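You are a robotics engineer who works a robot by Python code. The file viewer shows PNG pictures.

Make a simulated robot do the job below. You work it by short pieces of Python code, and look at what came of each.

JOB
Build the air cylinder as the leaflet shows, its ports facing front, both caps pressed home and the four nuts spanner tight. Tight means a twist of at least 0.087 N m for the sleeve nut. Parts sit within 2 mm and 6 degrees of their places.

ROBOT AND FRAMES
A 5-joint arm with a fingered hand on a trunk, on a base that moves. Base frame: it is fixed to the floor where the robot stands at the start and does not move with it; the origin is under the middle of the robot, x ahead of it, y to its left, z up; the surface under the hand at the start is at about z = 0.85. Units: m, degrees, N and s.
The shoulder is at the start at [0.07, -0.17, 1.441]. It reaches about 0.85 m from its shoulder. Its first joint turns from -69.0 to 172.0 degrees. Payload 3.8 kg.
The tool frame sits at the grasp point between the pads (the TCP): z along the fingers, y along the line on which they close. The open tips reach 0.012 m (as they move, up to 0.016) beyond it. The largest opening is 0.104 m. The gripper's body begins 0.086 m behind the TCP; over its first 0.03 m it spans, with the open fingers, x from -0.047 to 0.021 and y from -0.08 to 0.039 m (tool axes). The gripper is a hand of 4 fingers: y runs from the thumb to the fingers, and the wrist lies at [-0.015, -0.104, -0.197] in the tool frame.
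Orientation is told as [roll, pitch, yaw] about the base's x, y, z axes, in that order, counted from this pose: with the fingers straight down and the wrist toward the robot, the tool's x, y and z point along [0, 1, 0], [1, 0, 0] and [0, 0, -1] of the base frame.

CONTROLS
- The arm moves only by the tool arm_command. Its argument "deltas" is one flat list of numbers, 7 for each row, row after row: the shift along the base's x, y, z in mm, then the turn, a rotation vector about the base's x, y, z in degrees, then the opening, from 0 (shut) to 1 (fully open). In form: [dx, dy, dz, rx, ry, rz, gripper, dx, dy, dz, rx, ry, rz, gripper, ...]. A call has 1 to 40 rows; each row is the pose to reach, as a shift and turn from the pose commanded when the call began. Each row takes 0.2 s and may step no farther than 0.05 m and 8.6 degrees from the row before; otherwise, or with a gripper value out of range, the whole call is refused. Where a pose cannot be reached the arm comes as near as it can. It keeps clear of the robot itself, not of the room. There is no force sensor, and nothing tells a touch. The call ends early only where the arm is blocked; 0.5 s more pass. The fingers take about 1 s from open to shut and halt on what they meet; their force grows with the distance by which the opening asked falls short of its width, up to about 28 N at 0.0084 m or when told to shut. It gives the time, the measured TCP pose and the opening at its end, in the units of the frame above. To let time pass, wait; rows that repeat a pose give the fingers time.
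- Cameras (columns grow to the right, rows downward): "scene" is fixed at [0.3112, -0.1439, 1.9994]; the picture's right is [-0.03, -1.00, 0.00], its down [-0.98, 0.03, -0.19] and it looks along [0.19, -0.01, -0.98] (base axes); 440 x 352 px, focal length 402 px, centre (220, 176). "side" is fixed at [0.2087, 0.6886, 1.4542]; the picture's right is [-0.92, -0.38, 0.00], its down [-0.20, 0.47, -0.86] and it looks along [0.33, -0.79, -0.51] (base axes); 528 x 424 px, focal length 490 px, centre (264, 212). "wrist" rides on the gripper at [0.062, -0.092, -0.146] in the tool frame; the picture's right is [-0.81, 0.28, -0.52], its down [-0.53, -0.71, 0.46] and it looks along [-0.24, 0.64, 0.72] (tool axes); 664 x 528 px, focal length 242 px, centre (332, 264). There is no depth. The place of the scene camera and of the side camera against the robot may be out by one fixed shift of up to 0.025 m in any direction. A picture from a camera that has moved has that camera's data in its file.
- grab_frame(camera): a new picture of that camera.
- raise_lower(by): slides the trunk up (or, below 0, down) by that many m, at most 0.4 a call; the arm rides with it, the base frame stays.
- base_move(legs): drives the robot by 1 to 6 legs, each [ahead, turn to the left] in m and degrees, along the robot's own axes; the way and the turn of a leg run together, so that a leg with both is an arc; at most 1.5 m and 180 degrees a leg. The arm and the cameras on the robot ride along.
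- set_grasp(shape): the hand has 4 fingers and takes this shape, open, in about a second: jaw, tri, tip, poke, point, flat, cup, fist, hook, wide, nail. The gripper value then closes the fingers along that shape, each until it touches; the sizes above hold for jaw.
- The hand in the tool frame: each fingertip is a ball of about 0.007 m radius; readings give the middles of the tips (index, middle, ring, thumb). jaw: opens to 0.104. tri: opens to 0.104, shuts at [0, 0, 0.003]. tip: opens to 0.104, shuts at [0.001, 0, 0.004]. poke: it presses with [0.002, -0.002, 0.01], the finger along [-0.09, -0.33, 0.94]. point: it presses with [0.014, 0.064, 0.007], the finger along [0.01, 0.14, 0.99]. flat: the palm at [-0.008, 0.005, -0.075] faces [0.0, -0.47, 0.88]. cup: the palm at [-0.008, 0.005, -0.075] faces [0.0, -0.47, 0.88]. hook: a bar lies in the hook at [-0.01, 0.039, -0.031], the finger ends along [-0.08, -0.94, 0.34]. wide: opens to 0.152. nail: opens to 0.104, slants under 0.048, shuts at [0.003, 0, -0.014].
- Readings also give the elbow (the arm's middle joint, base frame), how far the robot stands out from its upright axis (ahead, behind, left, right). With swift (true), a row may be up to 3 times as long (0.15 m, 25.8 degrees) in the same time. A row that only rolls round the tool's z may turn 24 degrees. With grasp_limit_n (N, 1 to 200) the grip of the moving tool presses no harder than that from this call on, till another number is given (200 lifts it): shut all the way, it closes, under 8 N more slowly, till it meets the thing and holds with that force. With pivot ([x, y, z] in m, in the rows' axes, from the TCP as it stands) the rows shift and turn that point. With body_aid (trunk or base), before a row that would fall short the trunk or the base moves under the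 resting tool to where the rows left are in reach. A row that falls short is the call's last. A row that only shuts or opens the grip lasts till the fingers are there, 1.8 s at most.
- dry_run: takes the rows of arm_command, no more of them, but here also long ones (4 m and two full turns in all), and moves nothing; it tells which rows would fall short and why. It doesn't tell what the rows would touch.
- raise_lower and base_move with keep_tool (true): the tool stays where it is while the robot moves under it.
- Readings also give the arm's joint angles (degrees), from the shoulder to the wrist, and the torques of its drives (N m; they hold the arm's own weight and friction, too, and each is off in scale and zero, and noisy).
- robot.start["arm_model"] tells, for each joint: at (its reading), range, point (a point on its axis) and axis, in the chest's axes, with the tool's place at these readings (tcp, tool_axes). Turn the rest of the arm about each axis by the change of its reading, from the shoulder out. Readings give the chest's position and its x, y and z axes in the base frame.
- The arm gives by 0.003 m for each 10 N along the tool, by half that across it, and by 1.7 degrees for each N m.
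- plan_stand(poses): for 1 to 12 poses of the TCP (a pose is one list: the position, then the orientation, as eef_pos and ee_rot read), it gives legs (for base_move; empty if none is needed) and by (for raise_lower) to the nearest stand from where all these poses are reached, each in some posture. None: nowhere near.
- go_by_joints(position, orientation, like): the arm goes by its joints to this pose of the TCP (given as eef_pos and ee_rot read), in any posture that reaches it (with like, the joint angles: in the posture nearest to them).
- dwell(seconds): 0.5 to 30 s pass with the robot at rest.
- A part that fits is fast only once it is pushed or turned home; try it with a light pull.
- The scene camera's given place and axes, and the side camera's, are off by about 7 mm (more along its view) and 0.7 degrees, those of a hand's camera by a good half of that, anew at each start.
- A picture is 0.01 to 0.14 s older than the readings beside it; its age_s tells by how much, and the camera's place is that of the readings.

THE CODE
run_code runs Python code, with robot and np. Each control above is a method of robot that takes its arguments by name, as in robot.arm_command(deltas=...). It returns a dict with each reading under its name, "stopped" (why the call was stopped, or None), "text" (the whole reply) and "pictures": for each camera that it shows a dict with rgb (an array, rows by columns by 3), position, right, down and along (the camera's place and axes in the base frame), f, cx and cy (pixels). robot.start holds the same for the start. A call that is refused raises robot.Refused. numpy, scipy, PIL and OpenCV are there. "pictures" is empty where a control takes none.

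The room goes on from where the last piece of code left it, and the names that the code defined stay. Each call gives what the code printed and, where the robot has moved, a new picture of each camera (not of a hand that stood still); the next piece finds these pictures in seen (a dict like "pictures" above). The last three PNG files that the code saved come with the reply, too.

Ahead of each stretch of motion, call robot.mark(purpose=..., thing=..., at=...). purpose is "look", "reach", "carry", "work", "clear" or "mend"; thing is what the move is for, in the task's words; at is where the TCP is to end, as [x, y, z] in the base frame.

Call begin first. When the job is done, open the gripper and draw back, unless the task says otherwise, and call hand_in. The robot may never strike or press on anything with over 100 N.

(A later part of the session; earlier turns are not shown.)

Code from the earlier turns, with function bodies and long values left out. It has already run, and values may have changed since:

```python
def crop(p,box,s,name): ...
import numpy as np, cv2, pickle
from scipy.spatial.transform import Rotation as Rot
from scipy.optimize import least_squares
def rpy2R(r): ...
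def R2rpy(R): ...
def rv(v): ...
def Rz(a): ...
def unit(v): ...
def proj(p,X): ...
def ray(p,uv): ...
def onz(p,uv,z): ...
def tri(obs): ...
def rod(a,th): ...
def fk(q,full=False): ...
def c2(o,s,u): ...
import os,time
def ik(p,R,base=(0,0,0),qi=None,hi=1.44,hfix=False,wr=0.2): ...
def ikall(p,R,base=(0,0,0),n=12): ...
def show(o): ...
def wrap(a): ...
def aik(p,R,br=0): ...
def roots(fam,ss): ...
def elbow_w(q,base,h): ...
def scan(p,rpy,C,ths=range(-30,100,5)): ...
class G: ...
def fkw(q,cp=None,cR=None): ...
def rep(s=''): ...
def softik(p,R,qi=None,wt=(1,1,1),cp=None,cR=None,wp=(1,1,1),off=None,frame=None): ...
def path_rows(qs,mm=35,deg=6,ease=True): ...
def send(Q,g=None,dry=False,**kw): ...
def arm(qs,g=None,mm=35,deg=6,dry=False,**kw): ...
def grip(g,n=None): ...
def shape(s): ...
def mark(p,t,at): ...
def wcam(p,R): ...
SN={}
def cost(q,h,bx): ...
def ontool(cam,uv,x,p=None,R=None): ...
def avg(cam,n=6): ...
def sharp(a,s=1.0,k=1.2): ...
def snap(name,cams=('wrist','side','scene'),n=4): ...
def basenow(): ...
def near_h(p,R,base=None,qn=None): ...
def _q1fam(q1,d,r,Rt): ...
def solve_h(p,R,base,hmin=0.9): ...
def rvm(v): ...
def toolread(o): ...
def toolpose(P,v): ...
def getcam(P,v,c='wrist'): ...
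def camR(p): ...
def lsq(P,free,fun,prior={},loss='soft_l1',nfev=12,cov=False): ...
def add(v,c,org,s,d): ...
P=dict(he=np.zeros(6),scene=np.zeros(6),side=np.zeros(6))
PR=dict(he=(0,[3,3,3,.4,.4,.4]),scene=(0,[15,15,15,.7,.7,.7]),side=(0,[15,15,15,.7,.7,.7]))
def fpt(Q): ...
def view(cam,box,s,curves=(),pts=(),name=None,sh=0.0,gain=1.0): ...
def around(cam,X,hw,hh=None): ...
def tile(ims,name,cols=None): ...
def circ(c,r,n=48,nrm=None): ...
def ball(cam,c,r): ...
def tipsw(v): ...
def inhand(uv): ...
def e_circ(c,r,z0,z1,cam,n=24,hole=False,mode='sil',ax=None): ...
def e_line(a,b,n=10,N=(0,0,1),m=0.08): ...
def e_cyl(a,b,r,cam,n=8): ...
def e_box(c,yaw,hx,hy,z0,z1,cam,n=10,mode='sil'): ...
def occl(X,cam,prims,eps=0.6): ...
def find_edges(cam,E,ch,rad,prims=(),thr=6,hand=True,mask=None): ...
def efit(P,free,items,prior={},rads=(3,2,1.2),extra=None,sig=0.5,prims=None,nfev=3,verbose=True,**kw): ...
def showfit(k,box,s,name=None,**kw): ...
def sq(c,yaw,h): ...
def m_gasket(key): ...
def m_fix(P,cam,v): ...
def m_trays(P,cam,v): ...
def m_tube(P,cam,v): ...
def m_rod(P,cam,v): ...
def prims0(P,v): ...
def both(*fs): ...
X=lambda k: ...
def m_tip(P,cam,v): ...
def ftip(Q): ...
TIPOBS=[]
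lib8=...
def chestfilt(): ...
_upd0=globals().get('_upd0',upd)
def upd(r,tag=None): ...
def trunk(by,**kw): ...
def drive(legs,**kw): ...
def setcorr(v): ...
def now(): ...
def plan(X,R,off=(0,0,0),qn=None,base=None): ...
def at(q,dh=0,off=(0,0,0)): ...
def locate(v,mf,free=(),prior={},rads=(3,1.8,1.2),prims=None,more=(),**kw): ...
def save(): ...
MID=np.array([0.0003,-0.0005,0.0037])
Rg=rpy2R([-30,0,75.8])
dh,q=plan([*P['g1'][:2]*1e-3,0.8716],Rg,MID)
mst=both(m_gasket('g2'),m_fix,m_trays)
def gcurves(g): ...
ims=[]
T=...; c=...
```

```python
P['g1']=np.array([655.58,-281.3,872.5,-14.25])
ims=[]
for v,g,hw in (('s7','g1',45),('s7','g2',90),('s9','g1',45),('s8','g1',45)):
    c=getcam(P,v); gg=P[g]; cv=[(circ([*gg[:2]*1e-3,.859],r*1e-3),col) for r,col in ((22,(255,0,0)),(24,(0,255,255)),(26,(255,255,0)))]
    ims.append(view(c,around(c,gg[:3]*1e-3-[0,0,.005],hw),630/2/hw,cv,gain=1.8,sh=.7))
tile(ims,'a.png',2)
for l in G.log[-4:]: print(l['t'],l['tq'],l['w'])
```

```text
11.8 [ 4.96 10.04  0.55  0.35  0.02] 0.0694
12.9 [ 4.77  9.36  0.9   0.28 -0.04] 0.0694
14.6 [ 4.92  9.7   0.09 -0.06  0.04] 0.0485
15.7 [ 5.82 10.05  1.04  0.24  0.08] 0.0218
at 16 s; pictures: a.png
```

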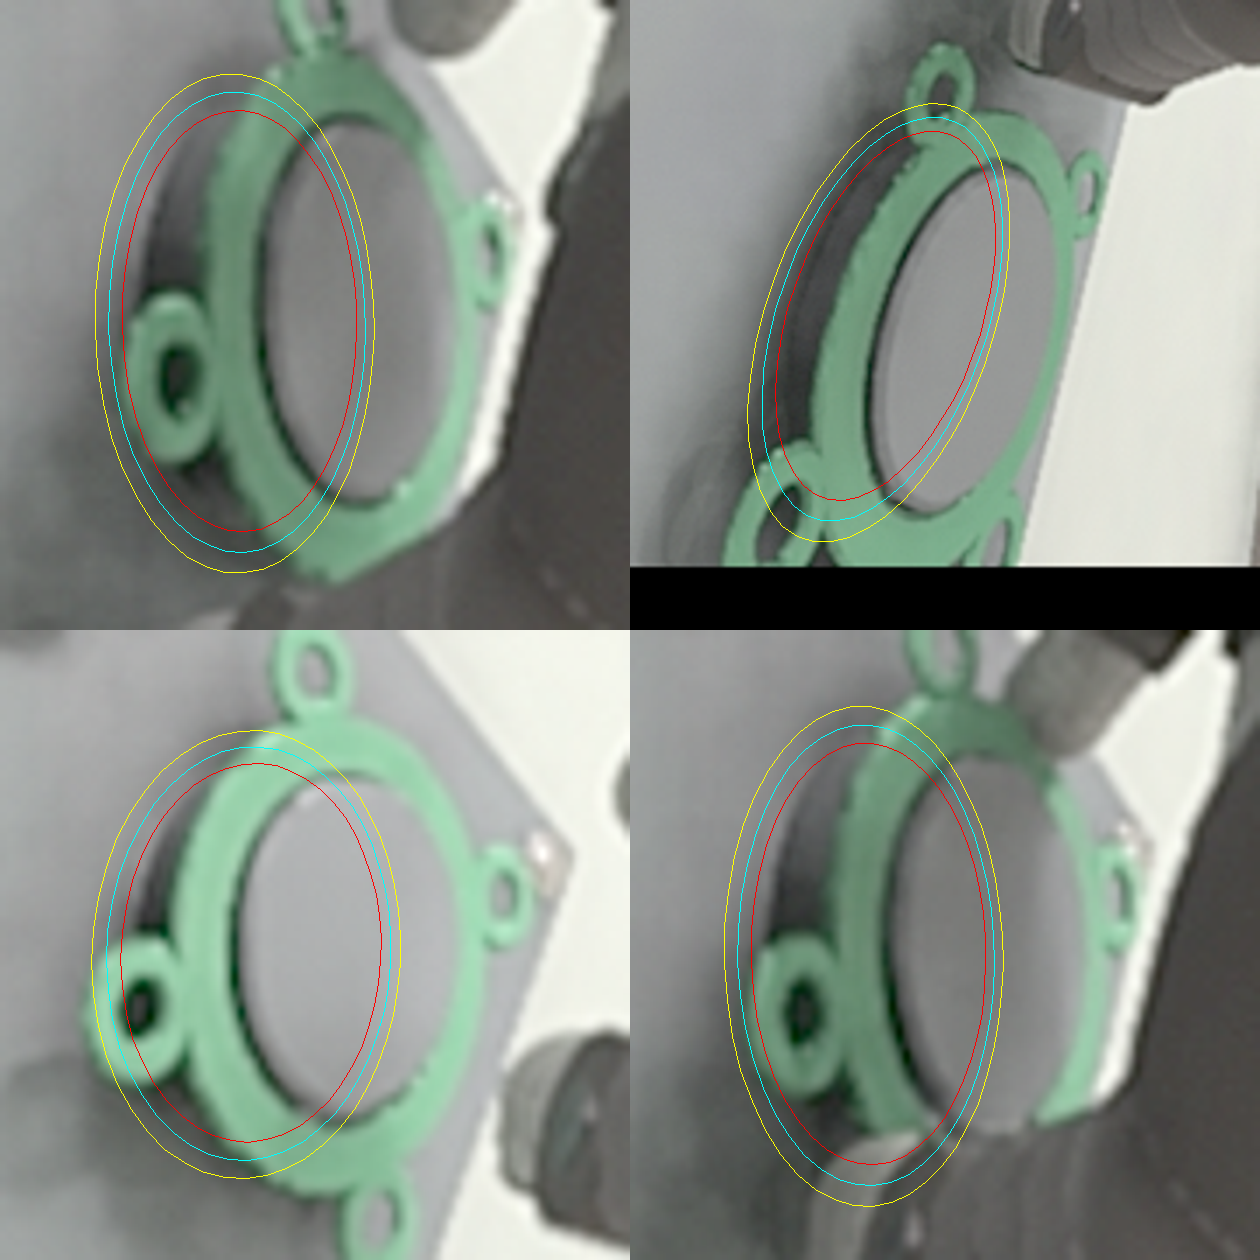

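```python
setcorr('s8')
dh,q=plan([0.6556,-0.2812,0.8695],rpy2R([-30,0,75.8]),np.array([0,-0.0008,0.0035])); print(dh,q-G.q)
mark('mend','green gasket',at(q,dh))
send(np.array([q]*3),[0.42,0.62,0.62]); trunk(dh); rep(); print(G.tips[[0,3]]); snap('s10')
grip(0.0,3); rep(); print(G.tips,G.tq); o=snap('s11')
ims=[]
for v in ('s10','s11'):
    locate(v,mst)
    Q=dict(P); efit(Q,['g1'],[(v,'wrist',m_gasket('g1'))],prior=dict(g1=(P['g1'].copy(),[3,3,.3,3])),rads=(2,1.2),prims=prims0); print(v,Q['g1'],tipsw(v)[[0,3]].ravel())
    c=getcam(P,v); T=tipsw(v); ims.append(view(c,(280,245,380,390),6,[ball(c,T[0],.0067),ball(c,T[3],.0075)],gain=1.5,sh=.7))
tile(ims,'a.png')
```

```text
corr mm [ -0.16   1.47 -39.39] deg [ 0.25 -0.09 -0.11]
-0.002509598175732597 [-0.0743  0.1581 -0.0618 -0.0658  0.1041]
 t18.2 p [ 0.6546 -0.281   0.9115] rpy [-30.1   0.3  75.7] w0.0643 h1.3532 base [ 0.1083 -0.0036 24.1   ] | meas-model mm [ 0.3  0.3 -0.4] deg [-0.1 -0.1 -0.2]
[[-0.0004  0.0385  0.0037]
 [-0.0004 -0.041   0.0036]]
 t21.9 p [ 0.6543 -0.2807  0.9114] rpy [-30.1   0.2  75.7] w0.0000 h1.3532 base [ 0.1083 -0.0036 24.1   ] | meas-model mm [-0.   0.6 -0.5] deg [ 0.  -0.1 -0.2]
[[ 0.0021  0.0034  0.003 ]
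 [-0.0084 -0.0036 -0.0501]
 [-0.0248 -0.0059 -0.0579]
 [ 0.0004 -0.0077  0.0045]] [5.97 9.12 1.33 0.26 0.02]
n 266 med|r| 0.18
s10 [-0.11 -0.02  0.27 -0.01  0.09  0.1 ] +- [0.06 0.05 0.07 0.03 0.04 0.02]
n 98 med|r| 0.17
s10 [ 655.5287 -281.3674  872.4686  -14.3163] [ 0.6656 -0.2441  0.9088  0.6461 -0.3212  0.9094]
n 264 med|r| 0.18
s11 [-0.16 -0.22  0.27 -0.07  0.05  0.09] +- [0.06 0.05 0.07 0.03 0.04 0.02]
n 98 med|r| 0.16
s11 [ 655.6772 -281.2682  872.4001  -14.3977] [ 0.6542 -0.2773  0.9084  0.6536 -0.2886  0.908 ]
at 22 s; pictures: scene, wrist, side, a.png
```

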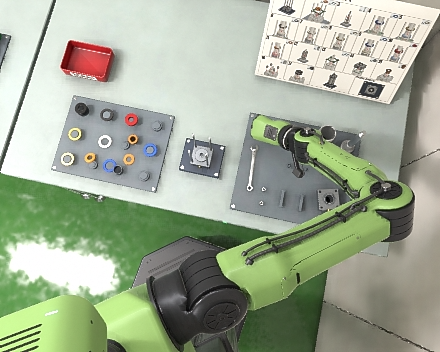

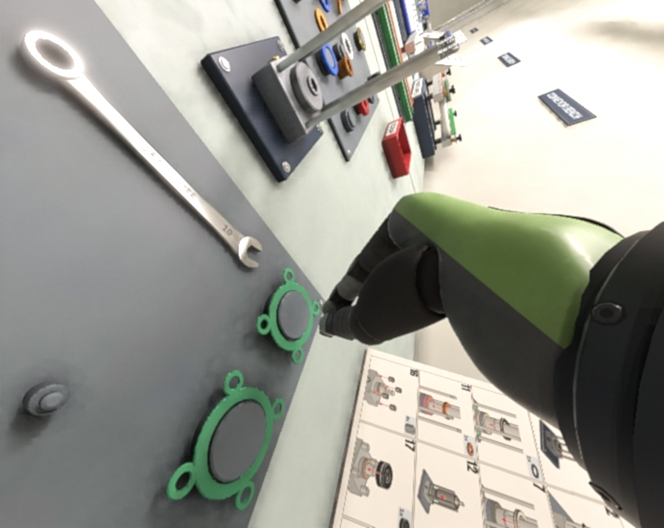

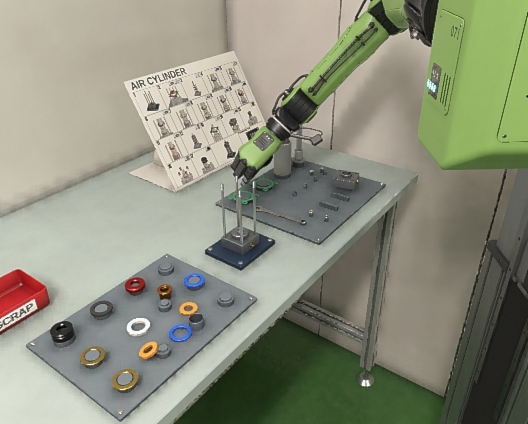

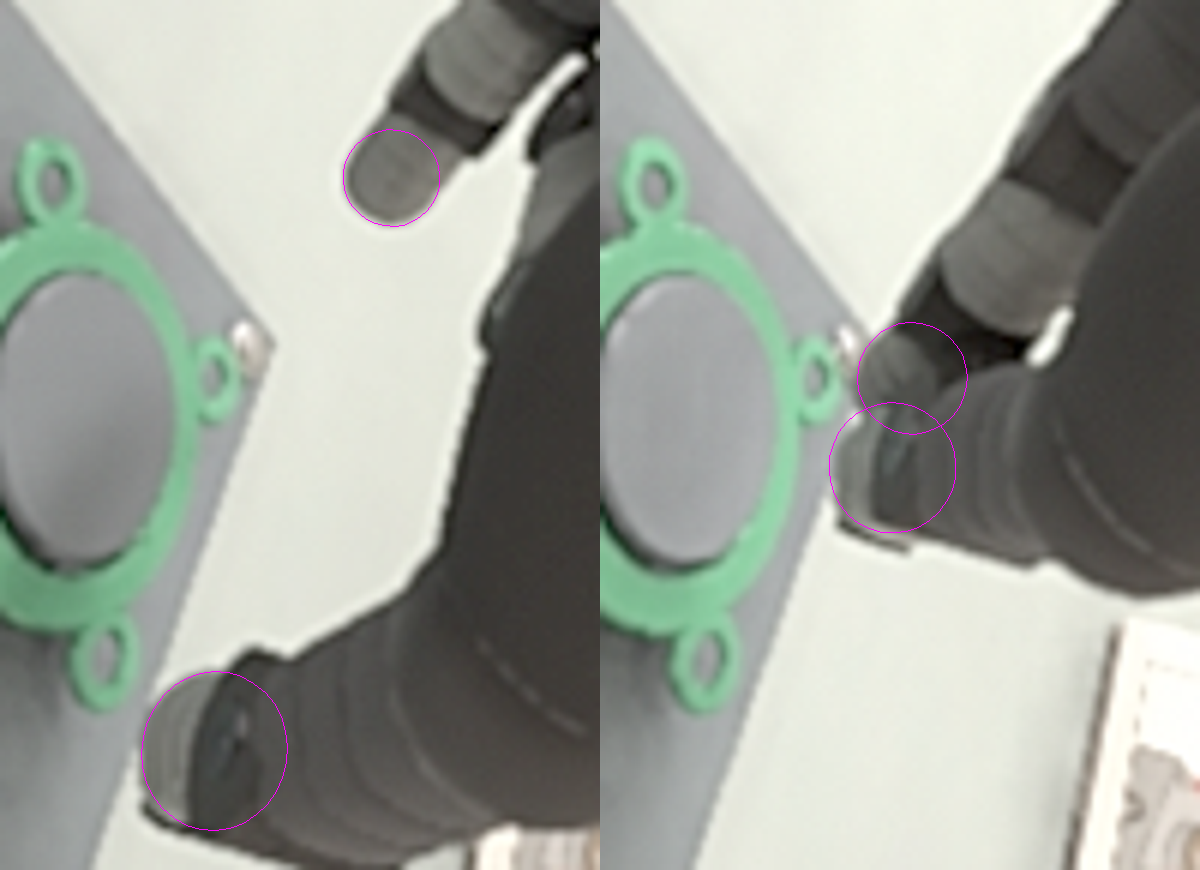

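```python
lib9=r'''
def setcorr(v):
    o=SN[v]; p,R=toolpose(P,v); pm,Rm=fkw(o['q'],np.r_[G.cp[:2],o['cp'][2]]); dp=p-pm
    assert o.get('ib',G.ib)==G.ib and np.abs(dp).max()<0.008,('bad corr',dp)
    G.dp=dp; G.dR=R@Rm.T
    print('corr mm',np.round(G.dp*1e3,2),'deg',np.round(np.degrees(Rot.from_matrix(G.dR).as_rotvec()),2))
_snap0=globals().get('_snap0',snap)
def snap(name,**kw):
    o=_snap0(name,**kw); o['ib']=G.ib; save(); return o
'''
exec(lib9); open('lib9.py','w').write(lib9)
setcorr('s10')
dh,q=plan([0.6556,-0.2812,0.8695],rpy2R([-30,0,75.8]),np.array([-0.0002,-0.001,0.0036])); print(dh,q-G.q)
assert -0.045<dh<-0.035
mark('mend','green gasket',at(q,dh))
send(np.array([q]*3),[0.42,0.62,0.62]); trunk(dh); rep(); print(G.tips[[0,3]],G.tq); snap('s12')
grip(0.0,3); rep(); print(G.tips,G.tq); o=snap('s13')
ims=[]
for v in ('s12','s13'):
    locate(v,mst)
    Q=dict(P); efit(Q,['g1'],[(v,'wrist',m_gasket('g1'))],prior=dict(g1=(P['g1'].copy(),[3,3,.3,3])),rads=(2,1.2),prims=prims0); print(v,Q['g1'],tipsw(v)[[0,3]].ravel())
    c=getcam(P,v); T=tipsw(v); ims.append(view(c,(280,245,380,390),6,[ball(c,T[0],.0067),ball(c,T[3],.0075)],gain=1.5,sh=.7))
tile(ims,'a.png')
```

```text
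corr mm [-0.25  0.43  0.15] deg [-0.12 -0.04 -0.11]
-0.03973950792843217 [ 0.1591 -0.2265 -0.0223  0.2592 -0.0117]
 t24.8 p [ 0.6547 -0.2788  0.8719] rpy [-30.1  -0.3  75.7] w0.0661 h1.3135 base [ 0.1083 -0.0036 24.1   ] | meas-model mm [ 0.4  1.5 -0.5] deg [ 0.1 -0.2 -0.2]
[[ 0.0003  0.0382  0.0044]
 [ 0.0007 -0.0401  0.0033]] [ 4.44  9.04  0.91  0.24 -0.02]
 t26.3 p [ 0.6545 -0.2791  0.8714] rpy [-30.1  -0.3  75.7] w0.0488 h1.3135 base [ 0.1083 -0.0036 24.1   ] | meas-model mm [ 0.1  1.3 -1. ] deg [ 0.1 -0.2 -0.2]
[[-0.0004  0.0306  0.0044]
 [-0.0087 -0.0042 -0.0523]
 [-0.0249 -0.0068 -0.0593]
 [-0.0004 -0.0318  0.0022]] [5.45 9.71 0.81 0.26 0.05]
n 219 med|r| 0.26
s12 [ 0.61  0.54  1.12 -0.03  0.06  0.11] +- [0.08 0.05 0.07 0.03 0.03 0.03]
n 59 med|r| 0.18
s12 [ 655.4638 -281.3354  872.5255  -14.3335] [ 0.6661 -0.2421  0.8693  0.646  -0.3178  0.8699]
n 217 med|r| 0.29
s13 [ 0.38  0.49  1.18 -0.02  0.06  0.1 ] +- [0.08 0.05 0.07 0.03 0.03 0.03]
n 41 med|r| 0.35
s13 [ 657.0528 -281.1294  872.7808  -15.5864] [ 0.6644 -0.25    0.8692  0.648  -0.3102  0.871 ]
at 26 s; pictures: scene, wrist, side, a.png
```

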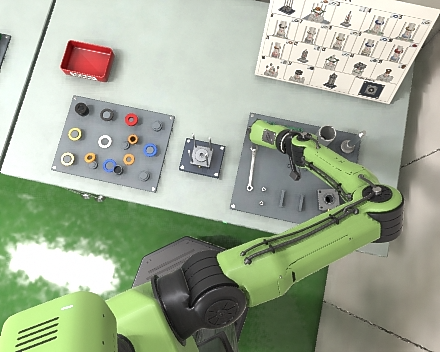

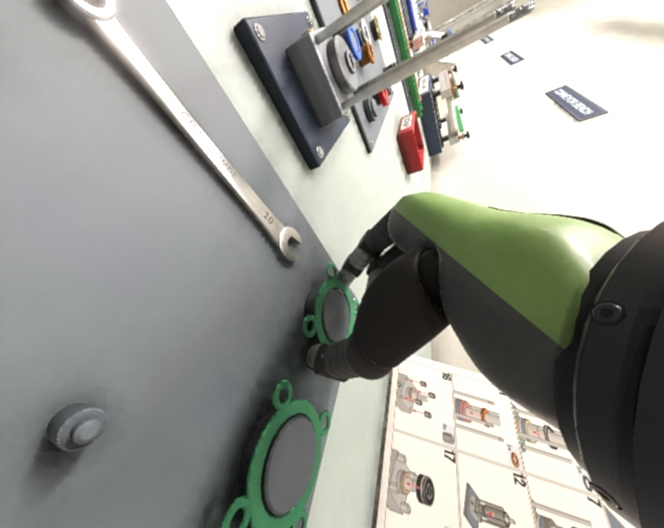

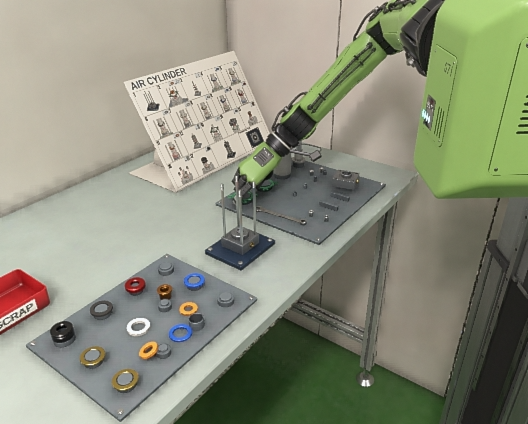

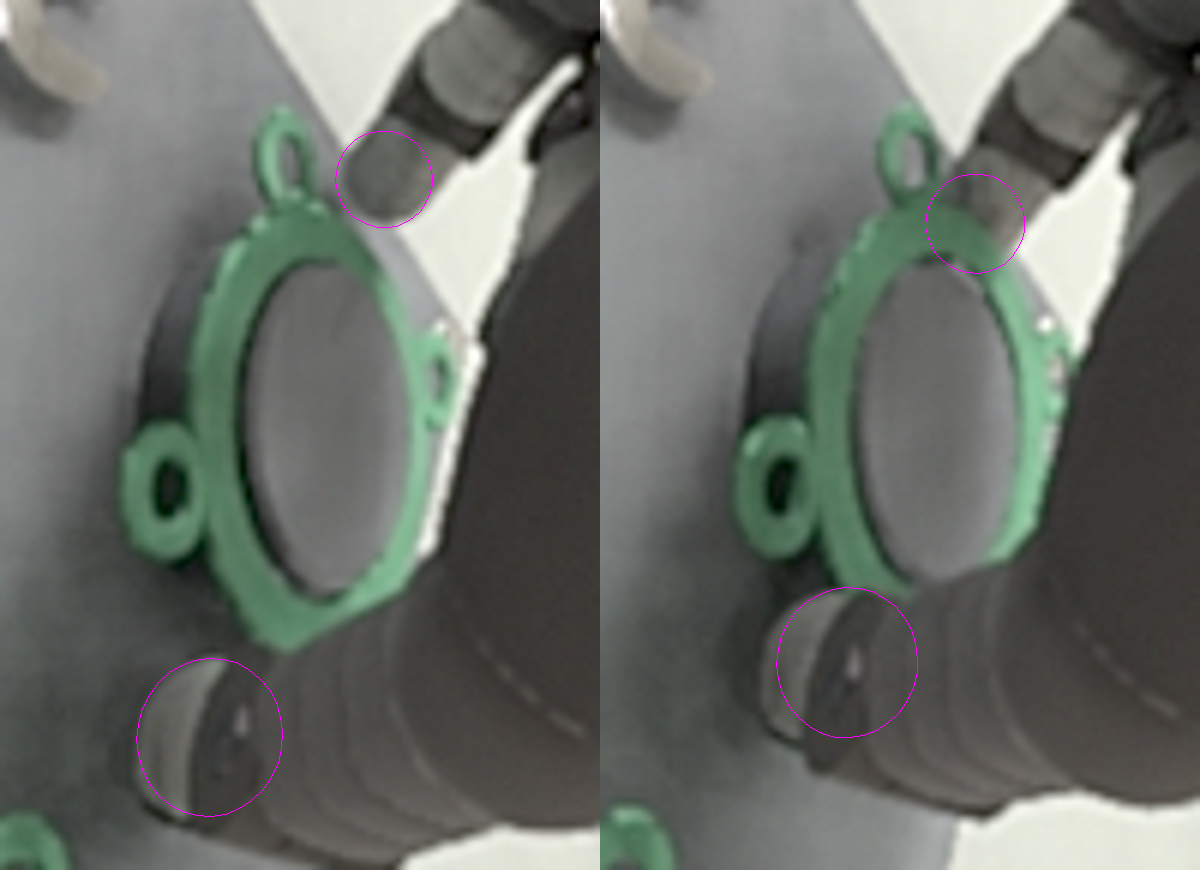

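```python
mark('carry','green gasket',(0.579,-0.0975,1.0))
trunk(0.03); rep(); print(G.tips); o=snap('s14')
c=getcam(P,'s14'); T=tipsw('s14'); view(c,(280,245,380,390),6,[ball(c,T[0],.0067),ball(c,T[3],.0075)],gain=1.5,sh=.7,name='a.png')
```

```text
t27.4 p [ 0.6544 -0.2803  0.9013] rpy [-30.1  -0.3  75.7] w0.0286 h1.3435 base [ 0.1083 -0.0036 24.1   ] | meas-model mm [-0.   0.1 -1.1] deg [ 0.1 -0.2 -0.2]
[[ 0.0005  0.0218  0.0045]
 [-0.01   -0.0037 -0.0488]
 [-0.0256 -0.0075 -0.0558]
 [ 0.     -0.0229  0.0033]]
at 28 s; pictures: scene, wrist, side, a.png
```

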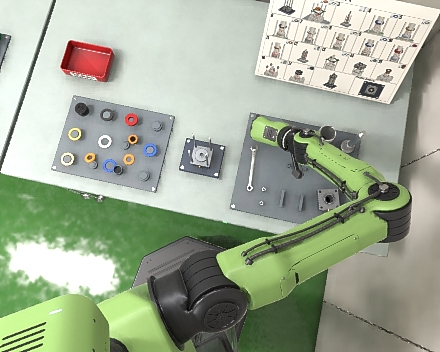

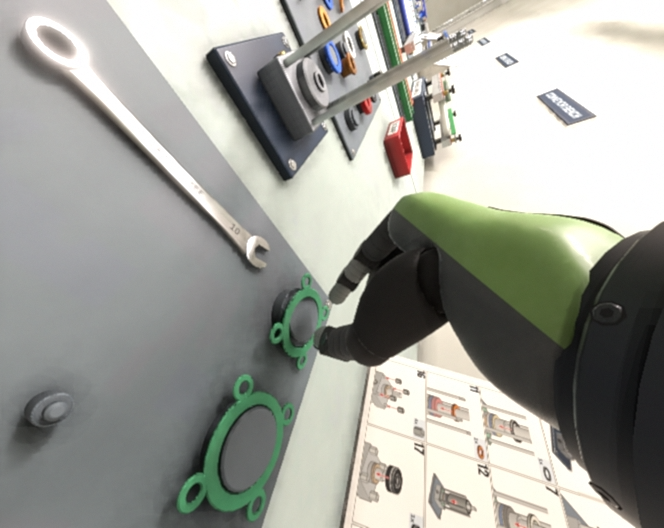

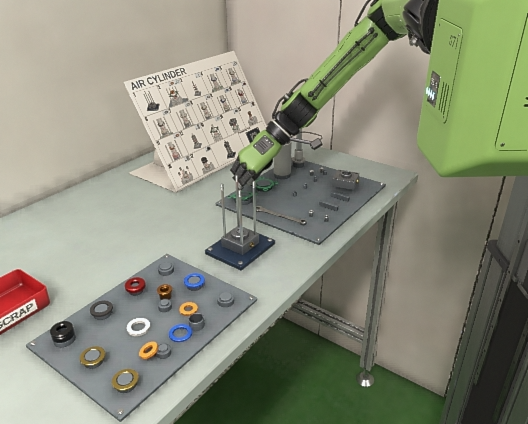

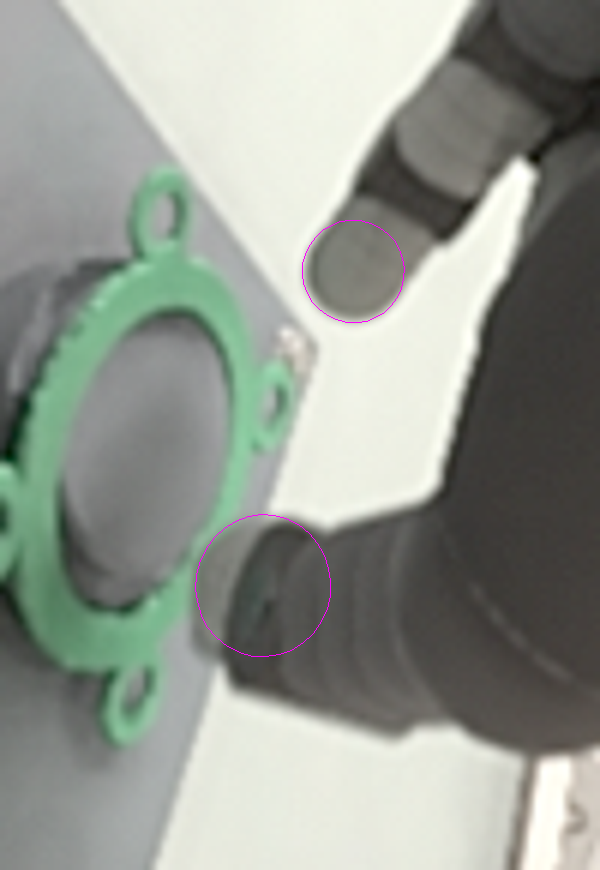

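```python
lib10=r'''
def inframe(E,o,Rr): return (E[0]@Rr.T+o,E[1]@Rr.T,E[2]@Rr.T,E[3])
def lcam(cam,o,Rr): return dict(position=Rr.T@(cam['position']*1e3-o)*1e-3)
def objR(g): return rvm(np.array([g[4],g[5],0.]))@rvm(np.array([0,0,g[3]]))
def m_gasket6(key):
    f0=m_gasket('tmp')
    def f(P,cam,v):
        g=P[key]; o=np.array(g[:3]); Rr=objR(g)
        return [(inframe(E,o,Rr),ch) for E,ch in f0(dict(tmp=np.zeros(4),gd=P['gd']),lcam(cam,o,Rr),v)]
    return f
def gcurves6(g,col=(255,255,0)):
    Ro,Ri,re,rh,hs,t=P['gd']; o=np.array(g[:3]); Rr=objR(g)
    return [((c@Rr.T+o)*1e-3,col) for c in [circ([0,0,0],Ro),circ([0,0,0],Ri)]+[circ([*e,0],r) for e in sq((0,0),0,hs) for r in (re,rh)]]
'''
exec(lib10); open('lib10.py','w').write(lib10)
locate('s14',mst)
ims=[]
for v,g in (('s8',[655.4,-281.5,872.5,-15,0,0]),('s13',[657,-281,873,-15.5,0,0]),('s14',[661,-283,876,-14,0,0])):
    P['t6']=np.array(g,float)
    sd=efit(P,['t6'],[(v,'wrist',m_gasket6('t6')),(v,'side',m_gasket6('t6'))],prior=dict(t6=(np.array(g),[8,8,4,8,15,15])),rads=(5,4,3,2,1.2),prims=prims0,hand=(v!='s14')); print(v,P['t6'].round(1),sd['t6'].round(1))
    c=getcam(P,v); ims.append(view(c,around(c,P['t6'][:3]*1e-3,40,58),6,gcurves6(P['t6']),gain=1.5,sh=.7))
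tile(ims,'a.png'); g14=P['t6'].copy()
c=getcam(P,'s14','side'); view(c,around(c,g14[:3]*1e-3,35,25),12,gcurves6(g14),name='b.png',sh=.7)
```

```text
n 262 med|r| 0.20
s14 [ 0.03  0.08  1.02 -0.07  0.04  0.13] +- [0.06 0.04 0.06 0.02 0.03 0.02]
n 84 med|r| 0.19
s8 [ 655.8 -281.3  872.3  -15.    -0.1   -0.3] [0.4 0.2 0.3 0.3 0.3 0.3]
n 65 med|r| 0.24
s13 [ 656.4 -280.8  873.7  -14.     2.3   -1.3] [0.4 0.2 0.3 0.4 0.5 0.6]
n 137 med|r| 0.25
s14 [ 658.9 -284.3  873.4  -13.3   10.6    8.3] [0.3 0.1 0.2 0.2 0.2 0.2]
at 28 s; pictures: a.png, b.png
```

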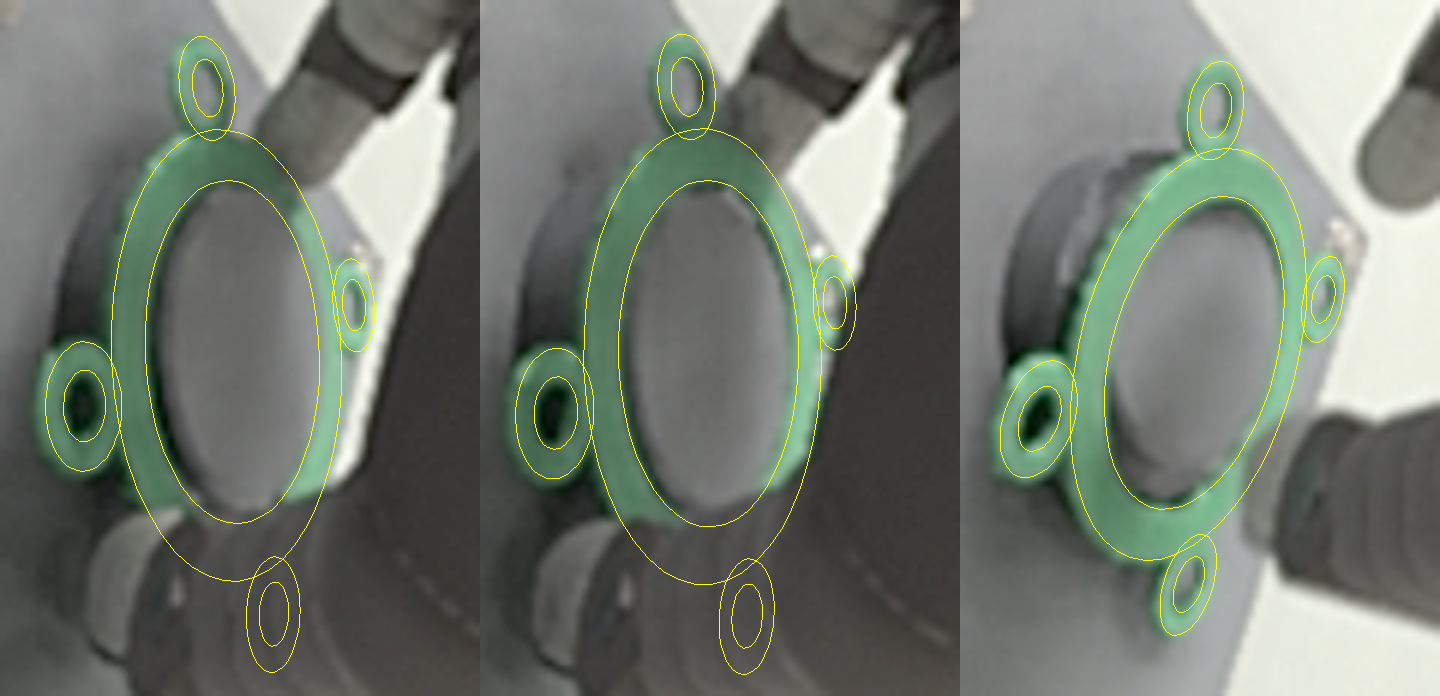

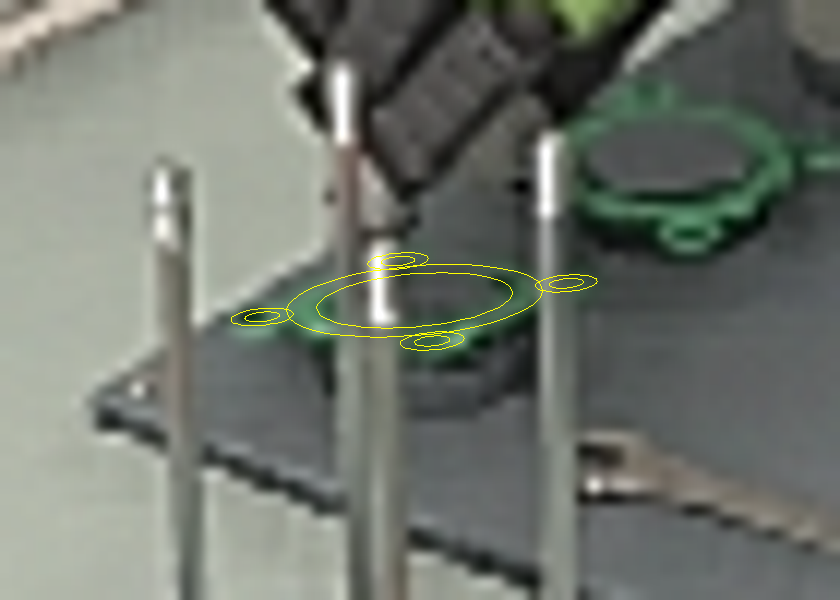

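```python
setcorr('s14')
for yaw in (-14.2,75.8):
    for nm,X_ in (('g2',[*P['g2'][:2]*1e-3,0.870]),('fix',[0.579,-0.0975,1.02])):
        print(yaw,nm,[(round(h,3),q.round(1).tolist()) for h,q in solve_h(np.array(X_),rpy2R([0,0,yaw]),basenow())])
print(G.hc,G.q)
```

```text
corr mm [-0.39  0.78  0.15] deg [ 0.05 -0.08 -0.17]
-14.2 g2 [(np.float64(1.333), [-60.6, 92.8, 99.4, -31.3, 125.4])]
-14.2 fix [(np.float64(1.343), [-1.0, 25.3, 141.8, -112.7, 45.2])]
75.8 g2 [(np.float64(1.273), [-60.0, 99.2, 68.2, 50.4, 55.2])]
75.8 fix [(np.float64(1.374), [-49.6, 116.2, 119.7, 2.1, 74.8])]
1.3435032218811092 [-47.0939  81.9191  95.6518   7.6127  25.1865]
at 28 s; pictures: none, as the robot has not moved
```

```python
Rg=rpy2R([0,0,75.8]); dh,q=plan([*P['g2'][:2]*1e-3,0.870],Rg,[0,-0.0008,0.0035]); print(dh,q)
mark('reach','green gasket',at(q,dh))
shape('tri'); print(G.tips)
arm(q,0.63); rep(); print(G.tips); o=snap('s15')
mst1=both(m_fix,m_trays,m_tube,m_rod)
locate('s15',both(mst1,m_gasket('g2'))); setcorr('s15')
c=getcam(P,'s15'); T=tipsw('s15'); view(c,(220,220,420,420),5,[ball(c,t,.0067) for t in T],gain=1.5,sh=.7,name='a.png')
```

```text
-0.06795877558318675 [-60.0105  99.4076  68.0266  50.6284  55.255 ]
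[[ 0.0066  0.0541  0.0041]
 [-0.0082  0.0556  0.0039]
 [-0.0246 -0.0069 -0.0551]
 [-0.0002 -0.0582  0.0019]]
 t30.6 p [ 0.6361 -0.3627  0.9411] rpy [ 0.1  0.1 75.9] w0.0685 h1.3435 base [ 0.1083 -0.0036 24.1   ] | meas-model mm [ 0.6 -0.3 -0.2] deg [-0.   0.  -0.1]
[[ 0.0087  0.0402  0.0039]
 [-0.009   0.0399  0.0043]
 [-0.0246 -0.0069 -0.0551]
 [-0.0002 -0.0432  0.0029]]
n 340 med|r| 0.14
s15 [-0.86  1.23 -0.62  0.01 -0.17  0.17] +- [0.06 0.04 0.12 0.02 0.03 0.01]
corr mm [-0.85  1.86 -0.67] deg [ 0.02 -0.1   0.13]
at 31 s; pictures: scene, wrist, side, a.png
```

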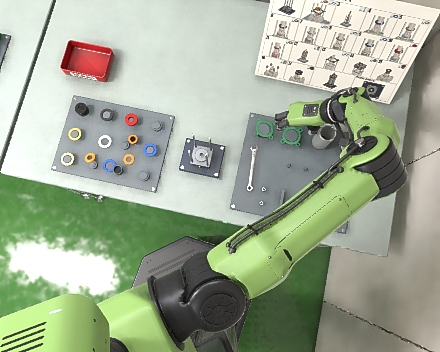

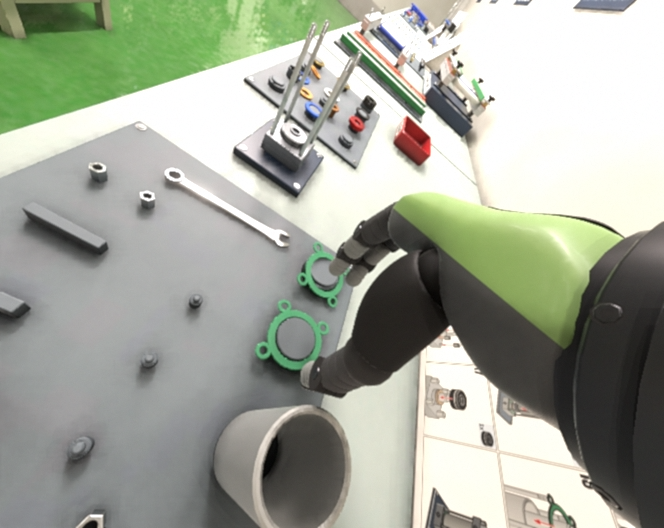

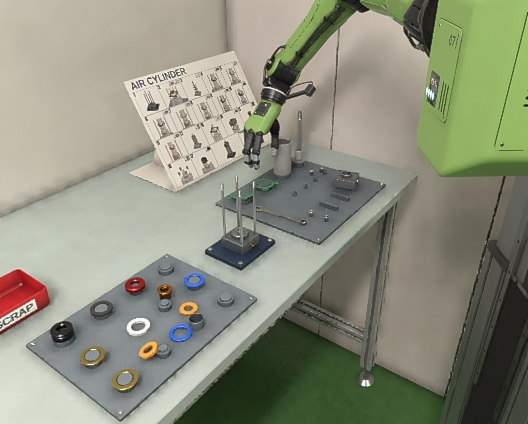

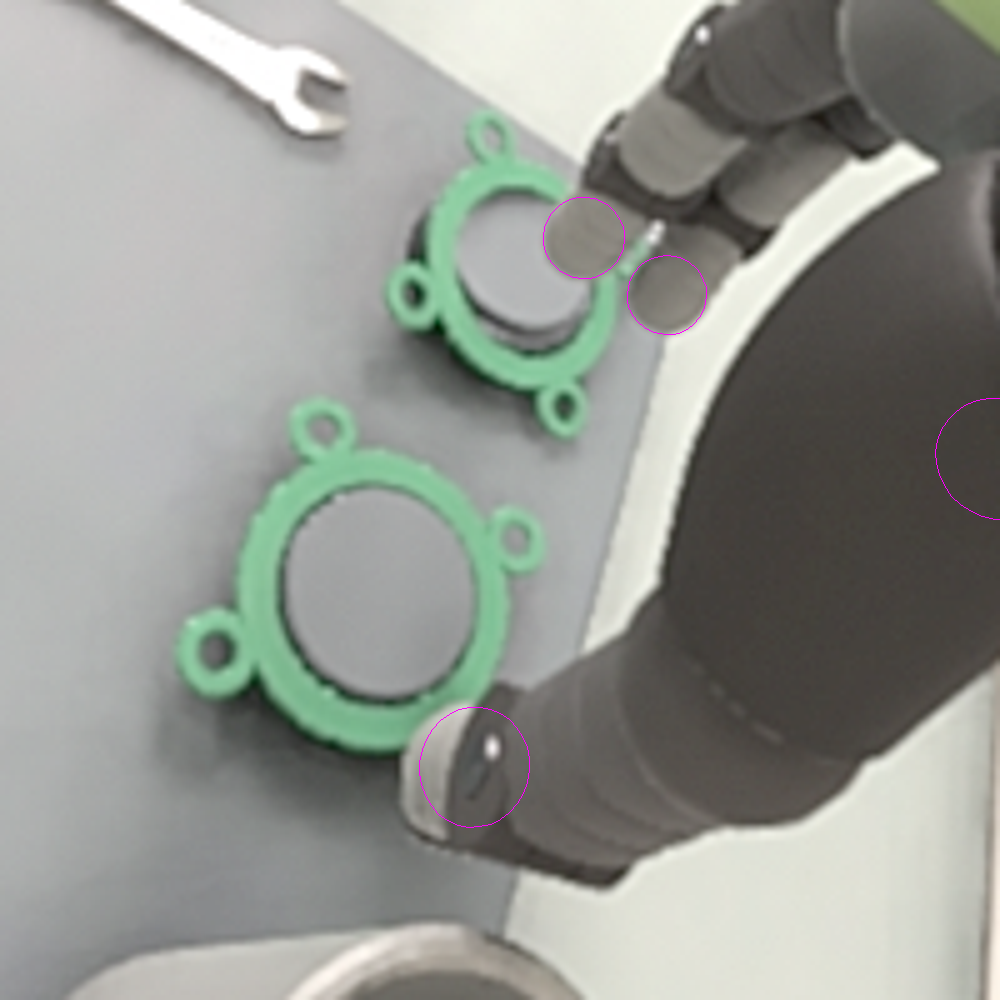

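```python
mA=both(m_gasket('g1o'),m_gasket('g2'),m_fix,m_trays,m_tube,m_rod); mB=both(m_gasket('g2'),m_fix,m_trays,m_tube,m_rod)
P['g1o']=np.array([655.58,-280.62,872.49,-14.17])
BA=[('s0','wrist',mA),('s2','wrist',mA),('s3','wrist',mA),('s5','wrist',mA),('s6','wrist',mA),('s7','wrist',mA),('s12','wrist',mB),('s14','wrist',mB),('s15','wrist',mB),('s0','scene',mA),('s0','side',mA)]
for v in ('s7','s9','s10','s12','s14'):
    c=getcam(P,v); E=m_tip(P,c,v)[0][0]; i,u,n=find_edges(c,E,None,2,hand=False)
    s=least_squares(lambda x:np.linalg.norm(u-x[:2],axis=1)-x[2],[*u.mean(0),7.5],loss='soft_l1',f_scale=.2); print(v,s.x.round(1),proj(c,tipsw(v)[0]).round(1)); TIPOBS.append((v,s.x[:2]))
def ftip(Q):
    r=[]
    for v,u in TIPOBS: 
        p,R=toolpose(Q,v); r.append((proj(getcam(Q,v),p+R@SN[v]['tips'][0])-u)/0.6)
    for a,b,dz in (('s5','s6',-0.09),('s12','s14',0.03)): r.append((toolpose(Q,b)[0]-toolpose(Q,a)[0]-[0,0,dz])[2:]/2e-4)
    return np.concatenate(r)
t=time.time()
free=['g1o','g2','gd','fx','fr','fb','fs','zT','zt','rt','lt','tube','rod','he','scene','side']+['v_'+b[0] for b in BA[:-2]]
sd=efit(P,free,BA,prior=dict(PR,fr=([23,3,1011],[2,1,.1]),rod=(P['rod'].copy(),[3,3,2,.1])),prims=prims0,rads=(1.5,1.2),nfev=2,extra=ftip,sig=0.7)
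print(time.time()-t)
for k in free: print(k,np.round(P[k],2),end=' ')
print(sd['he'])
```

```text
s7 [345.3 271.9   8. ] [345.3 271.4]
s9 [338.1 294.5   8.6] [338.6 293.7]
s10 [345.2 274.6   8. ] [345.2 274.7]
s12 [344.9 274.5   7.9] [344.  274.9]
s14 [339.2 290.2   8.4] [338.9 290.2]
n 3558 med|r| 0.15
57.044201135635376
g1o [ 657.14 -280.18  870.75  -14.12] g2 [ 636.44 -362.45  870.59  -14.19] gd [26.66 20.14  6.5   3.54 22.44  0.71] fx [580.07 -96.26 -14.08] fr [  22.39    2.72 1011.  ] fb [ 49.5   59.84 861.83  28.03 885.73] fs [ 17.96 894.92] zT 852.13 zt 857.76 rt [ 530.91 -372.86  -14.19  149.61  170.14] lt [636.29 166.78 -14.13 119.38 159.72] tube [ 615.62 -444.85   23.4    19.85  957.77] rod [ 596.18 -522.44    7.78 1018.3 ] he [-0.41  4.09  7.26 -0.55  0.26  0.25] scene [-4.34 -0.98 16.54  0.26  0.35 -0.09] side [-7.07 -9.85  3.56  0.12 -0.37 -0.15] v_s0 [-0.51 -0.02 -0.05  0.09  0.03  0.03] v_s2 [-0.07 -0.22  0.38  0.01 -0.02  0.05] v_s3 [ 0.3   0.42 -0.06 -0.02 -0.02 -0.06] v_s5 [-0.05 -0.17  0.03  0.02 -0.03 -0.26] v_s6 [-0.04 -0.29 -0.48  0.1  -0.02  0.07] v_s7 [ 0.44  0.14 -0.07 -0.01 -0.    0.04] v_s12 [0.52 0.27 0.41 0.01 0.05 0.04] v_s14 [-0.1  -0.21  0.52 -0.05  0.03  0.05] v_s15 [-0.22  0.39 -0.56  0.01 -0.14  0.12] [0.2923 0.3277 0.4376 0.0478 0.0406 0.0702]
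at 31 s; pictures: none, as the robot has not moved
```

```python
setcorr('s15')
dh,q=plan([*P['g2'][:2]*1e-3,0.8670],rpy2R([0,0,75.8]),[0,-0.0006,0.0035]); print(dh,q-G.q)
assert -0.08<dh<-0.06
send(np.array([q])); trunk(dh); rep(); snap('s16')
grip(0.44,2); rep(); print(G.tips,G.tq); o=snap('s17')
ims=[]
for v in ('s16','s17'):
    locate(v,mst1); g=np.r_[P['g2'],0,0]; P['t6']=g.copy()
    sd=efit(P,['t6'],[(v,'wrist',m_gasket6('t6'))],prior=dict(t6=(g,[3,3,3,8,15,15])),rads=(3,2,1.2),prims=prims0); print(v,P['t6'].round(1),sd['t6'].round(1),tipsw(v)[[0,1,3]].ravel())
    c=getcam(P,v); T=tipsw(v); ims.append(view(c,(275,245,385,390),6,[ball(c,t,.0067) for t in T]+gcurves6(P['t6']),gain=1.5,sh=.7))
tile(ims,'a.png')
```

```text
corr mm [-0.21  1.03 -0.61] deg [ 0.01 -0.06  0.07]
-0.07132563266802294 [ 0.1442  0.014  -0.2027  0.1231  0.2699]
 t32.7 p [ 0.6369 -0.3614  0.8707] rpy [ 0.   0.1 75.4] w0.0663 h1.2722 base [ 0.1083 -0.0036 24.1   ] | meas-model mm [ 0.1  1.4 -0.4] deg [-0.1 -0.  -0.3]
 t34.0 p [ 0.6367 -0.3618  0.8703] rpy [ 0.   0.1 75.4] w0.0474 h1.2722 base [ 0.1083 -0.0036 24.1   ] | meas-model mm [-0.1  0.9 -0.8] deg [-0.1 -0.  -0.3]
[[ 0.0091  0.0299  0.0038]
 [-0.0096  0.0306  0.0033]
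 [-0.0253 -0.0068 -0.0582]
 [ 0.     -0.0325  0.0032]] [ 9.3   7.75 -3.26  0.32  0.03]
n 208 med|r| 0.15
s16 [-0.11  0.22  0.47  0.12  0.01  0.05] +- [0.09 0.06 0.1  0.02 0.03 0.02]
n 50 med|r| 0.15
s16 [ 636.3 -362.5  870.7  -14.2   -0.3    0.8] [0.6 0.8 1.4 0.4 0.9 1.1] [ 0.6386 -0.3202  0.8672  0.6557 -0.325   0.8668  0.6264 -0.4009  0.8681]
n 206 med|r| 0.18
s17 [-0.35  0.42  0.49  0.09  0.01  0.06] +- [0.09 0.06 0.12 0.02 0.03 0.02]
n 51 med|r| 0.14
s17 [ 637.  -361.1  870.   -13.6    0.7    0.5] [0.5 0.7 1.3 0.3 0.9 1.1] [ 0.6352 -0.3303  0.867   0.6535 -0.3343  0.8675  0.6284 -0.393   0.8676]
at 34 s; pictures: scene, wrist, side, a.png
```

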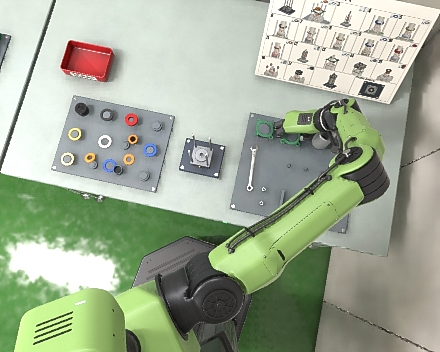

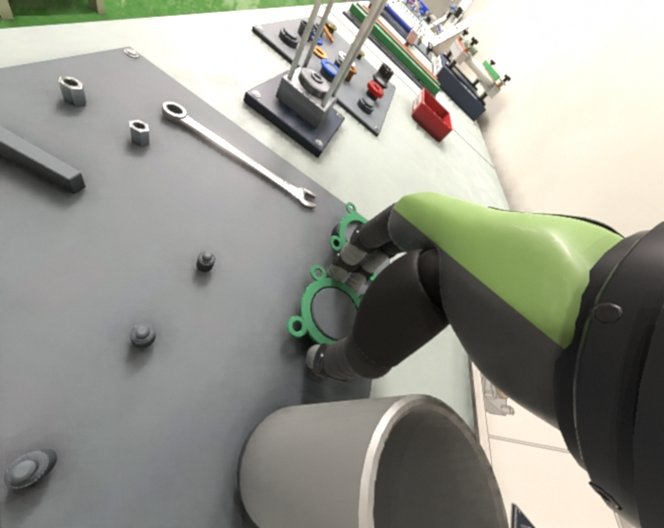

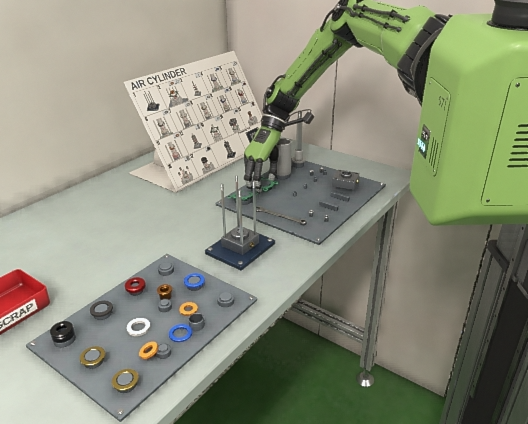

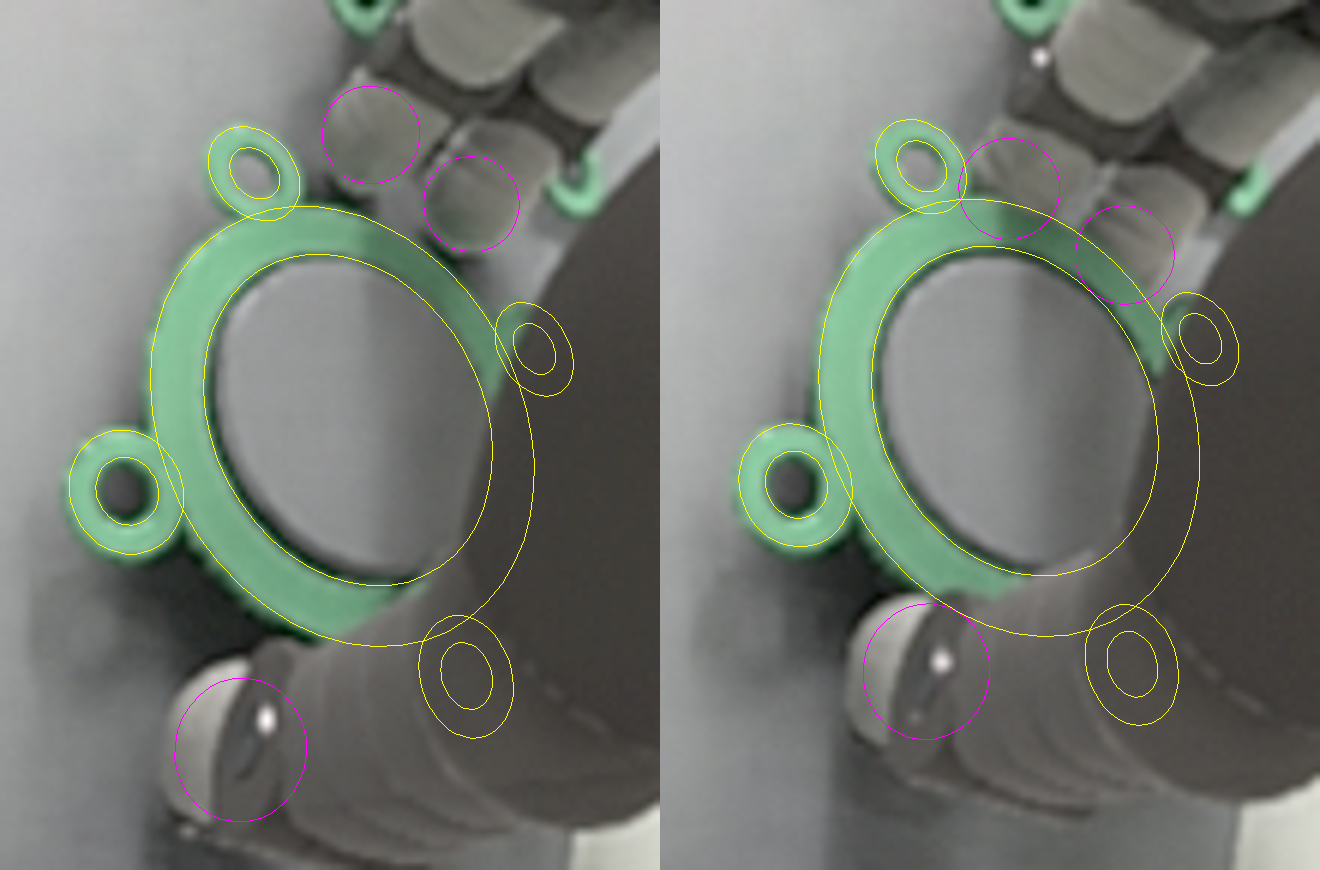

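```python
mark('carry','green gasket',(0.580,-0.0963,1.0))
trunk(0.025); rep(); print(G.tips); o=snap('s18')
v='s18'; locate(v,mst1); g=P['t6']+[0,0,25,0,0,0]; P['t6']=g.copy()
sd=efit(P,['t6'],[(v,'wrist',m_gasket6('t6'))],prior=dict(t6=(g,[3,3,3,8,15,15])),rads=(3,2,1.2),prims=prims0); print(v,P['t6'].round(1),sd['t6'].round(1),tipsw(v)[[0,1,3]].ravel())
c=getcam(P,v); T=tipsw(v); view(c,(265,245,385,390),6,[ball(c,t,.0067) for t in T]+gcurves6(P['t6']),gain=1.5,sh=.7,name='a.png')
```

```text
t34.8 p [ 0.6379 -0.3604  0.8969] rpy [ 0.   0.1 75.5] w0.0465 h1.2972 base [ 0.1083 -0.0036 24.1   ] | meas-model mm [1.1 2.3 0.8] deg [-0.1 -0.  -0.2]
[[ 0.0091  0.0299  0.0038]
 [-0.0094  0.0284  0.0033]
 [-0.0248 -0.0072 -0.0584]
 [ 0.0006 -0.0324  0.0023]]
n 229 med|r| 0.15
s18 [-0.77 -0.94 -1.32  0.05  0.07  0.06] +- [0.06 0.05 0.11 0.02 0.03 0.02]
n 50 med|r| 0.18
s18 [ 637.  -359.3  897.   -11.9   -1.   -13.9] [0.6 0.7 1.4 0.3 1.  1.3] [ 0.6349 -0.3299  0.8921  0.6525 -0.336   0.8926  0.6276 -0.3923  0.8937]
at 35 s; pictures: scene, wrist, side, a.png
```

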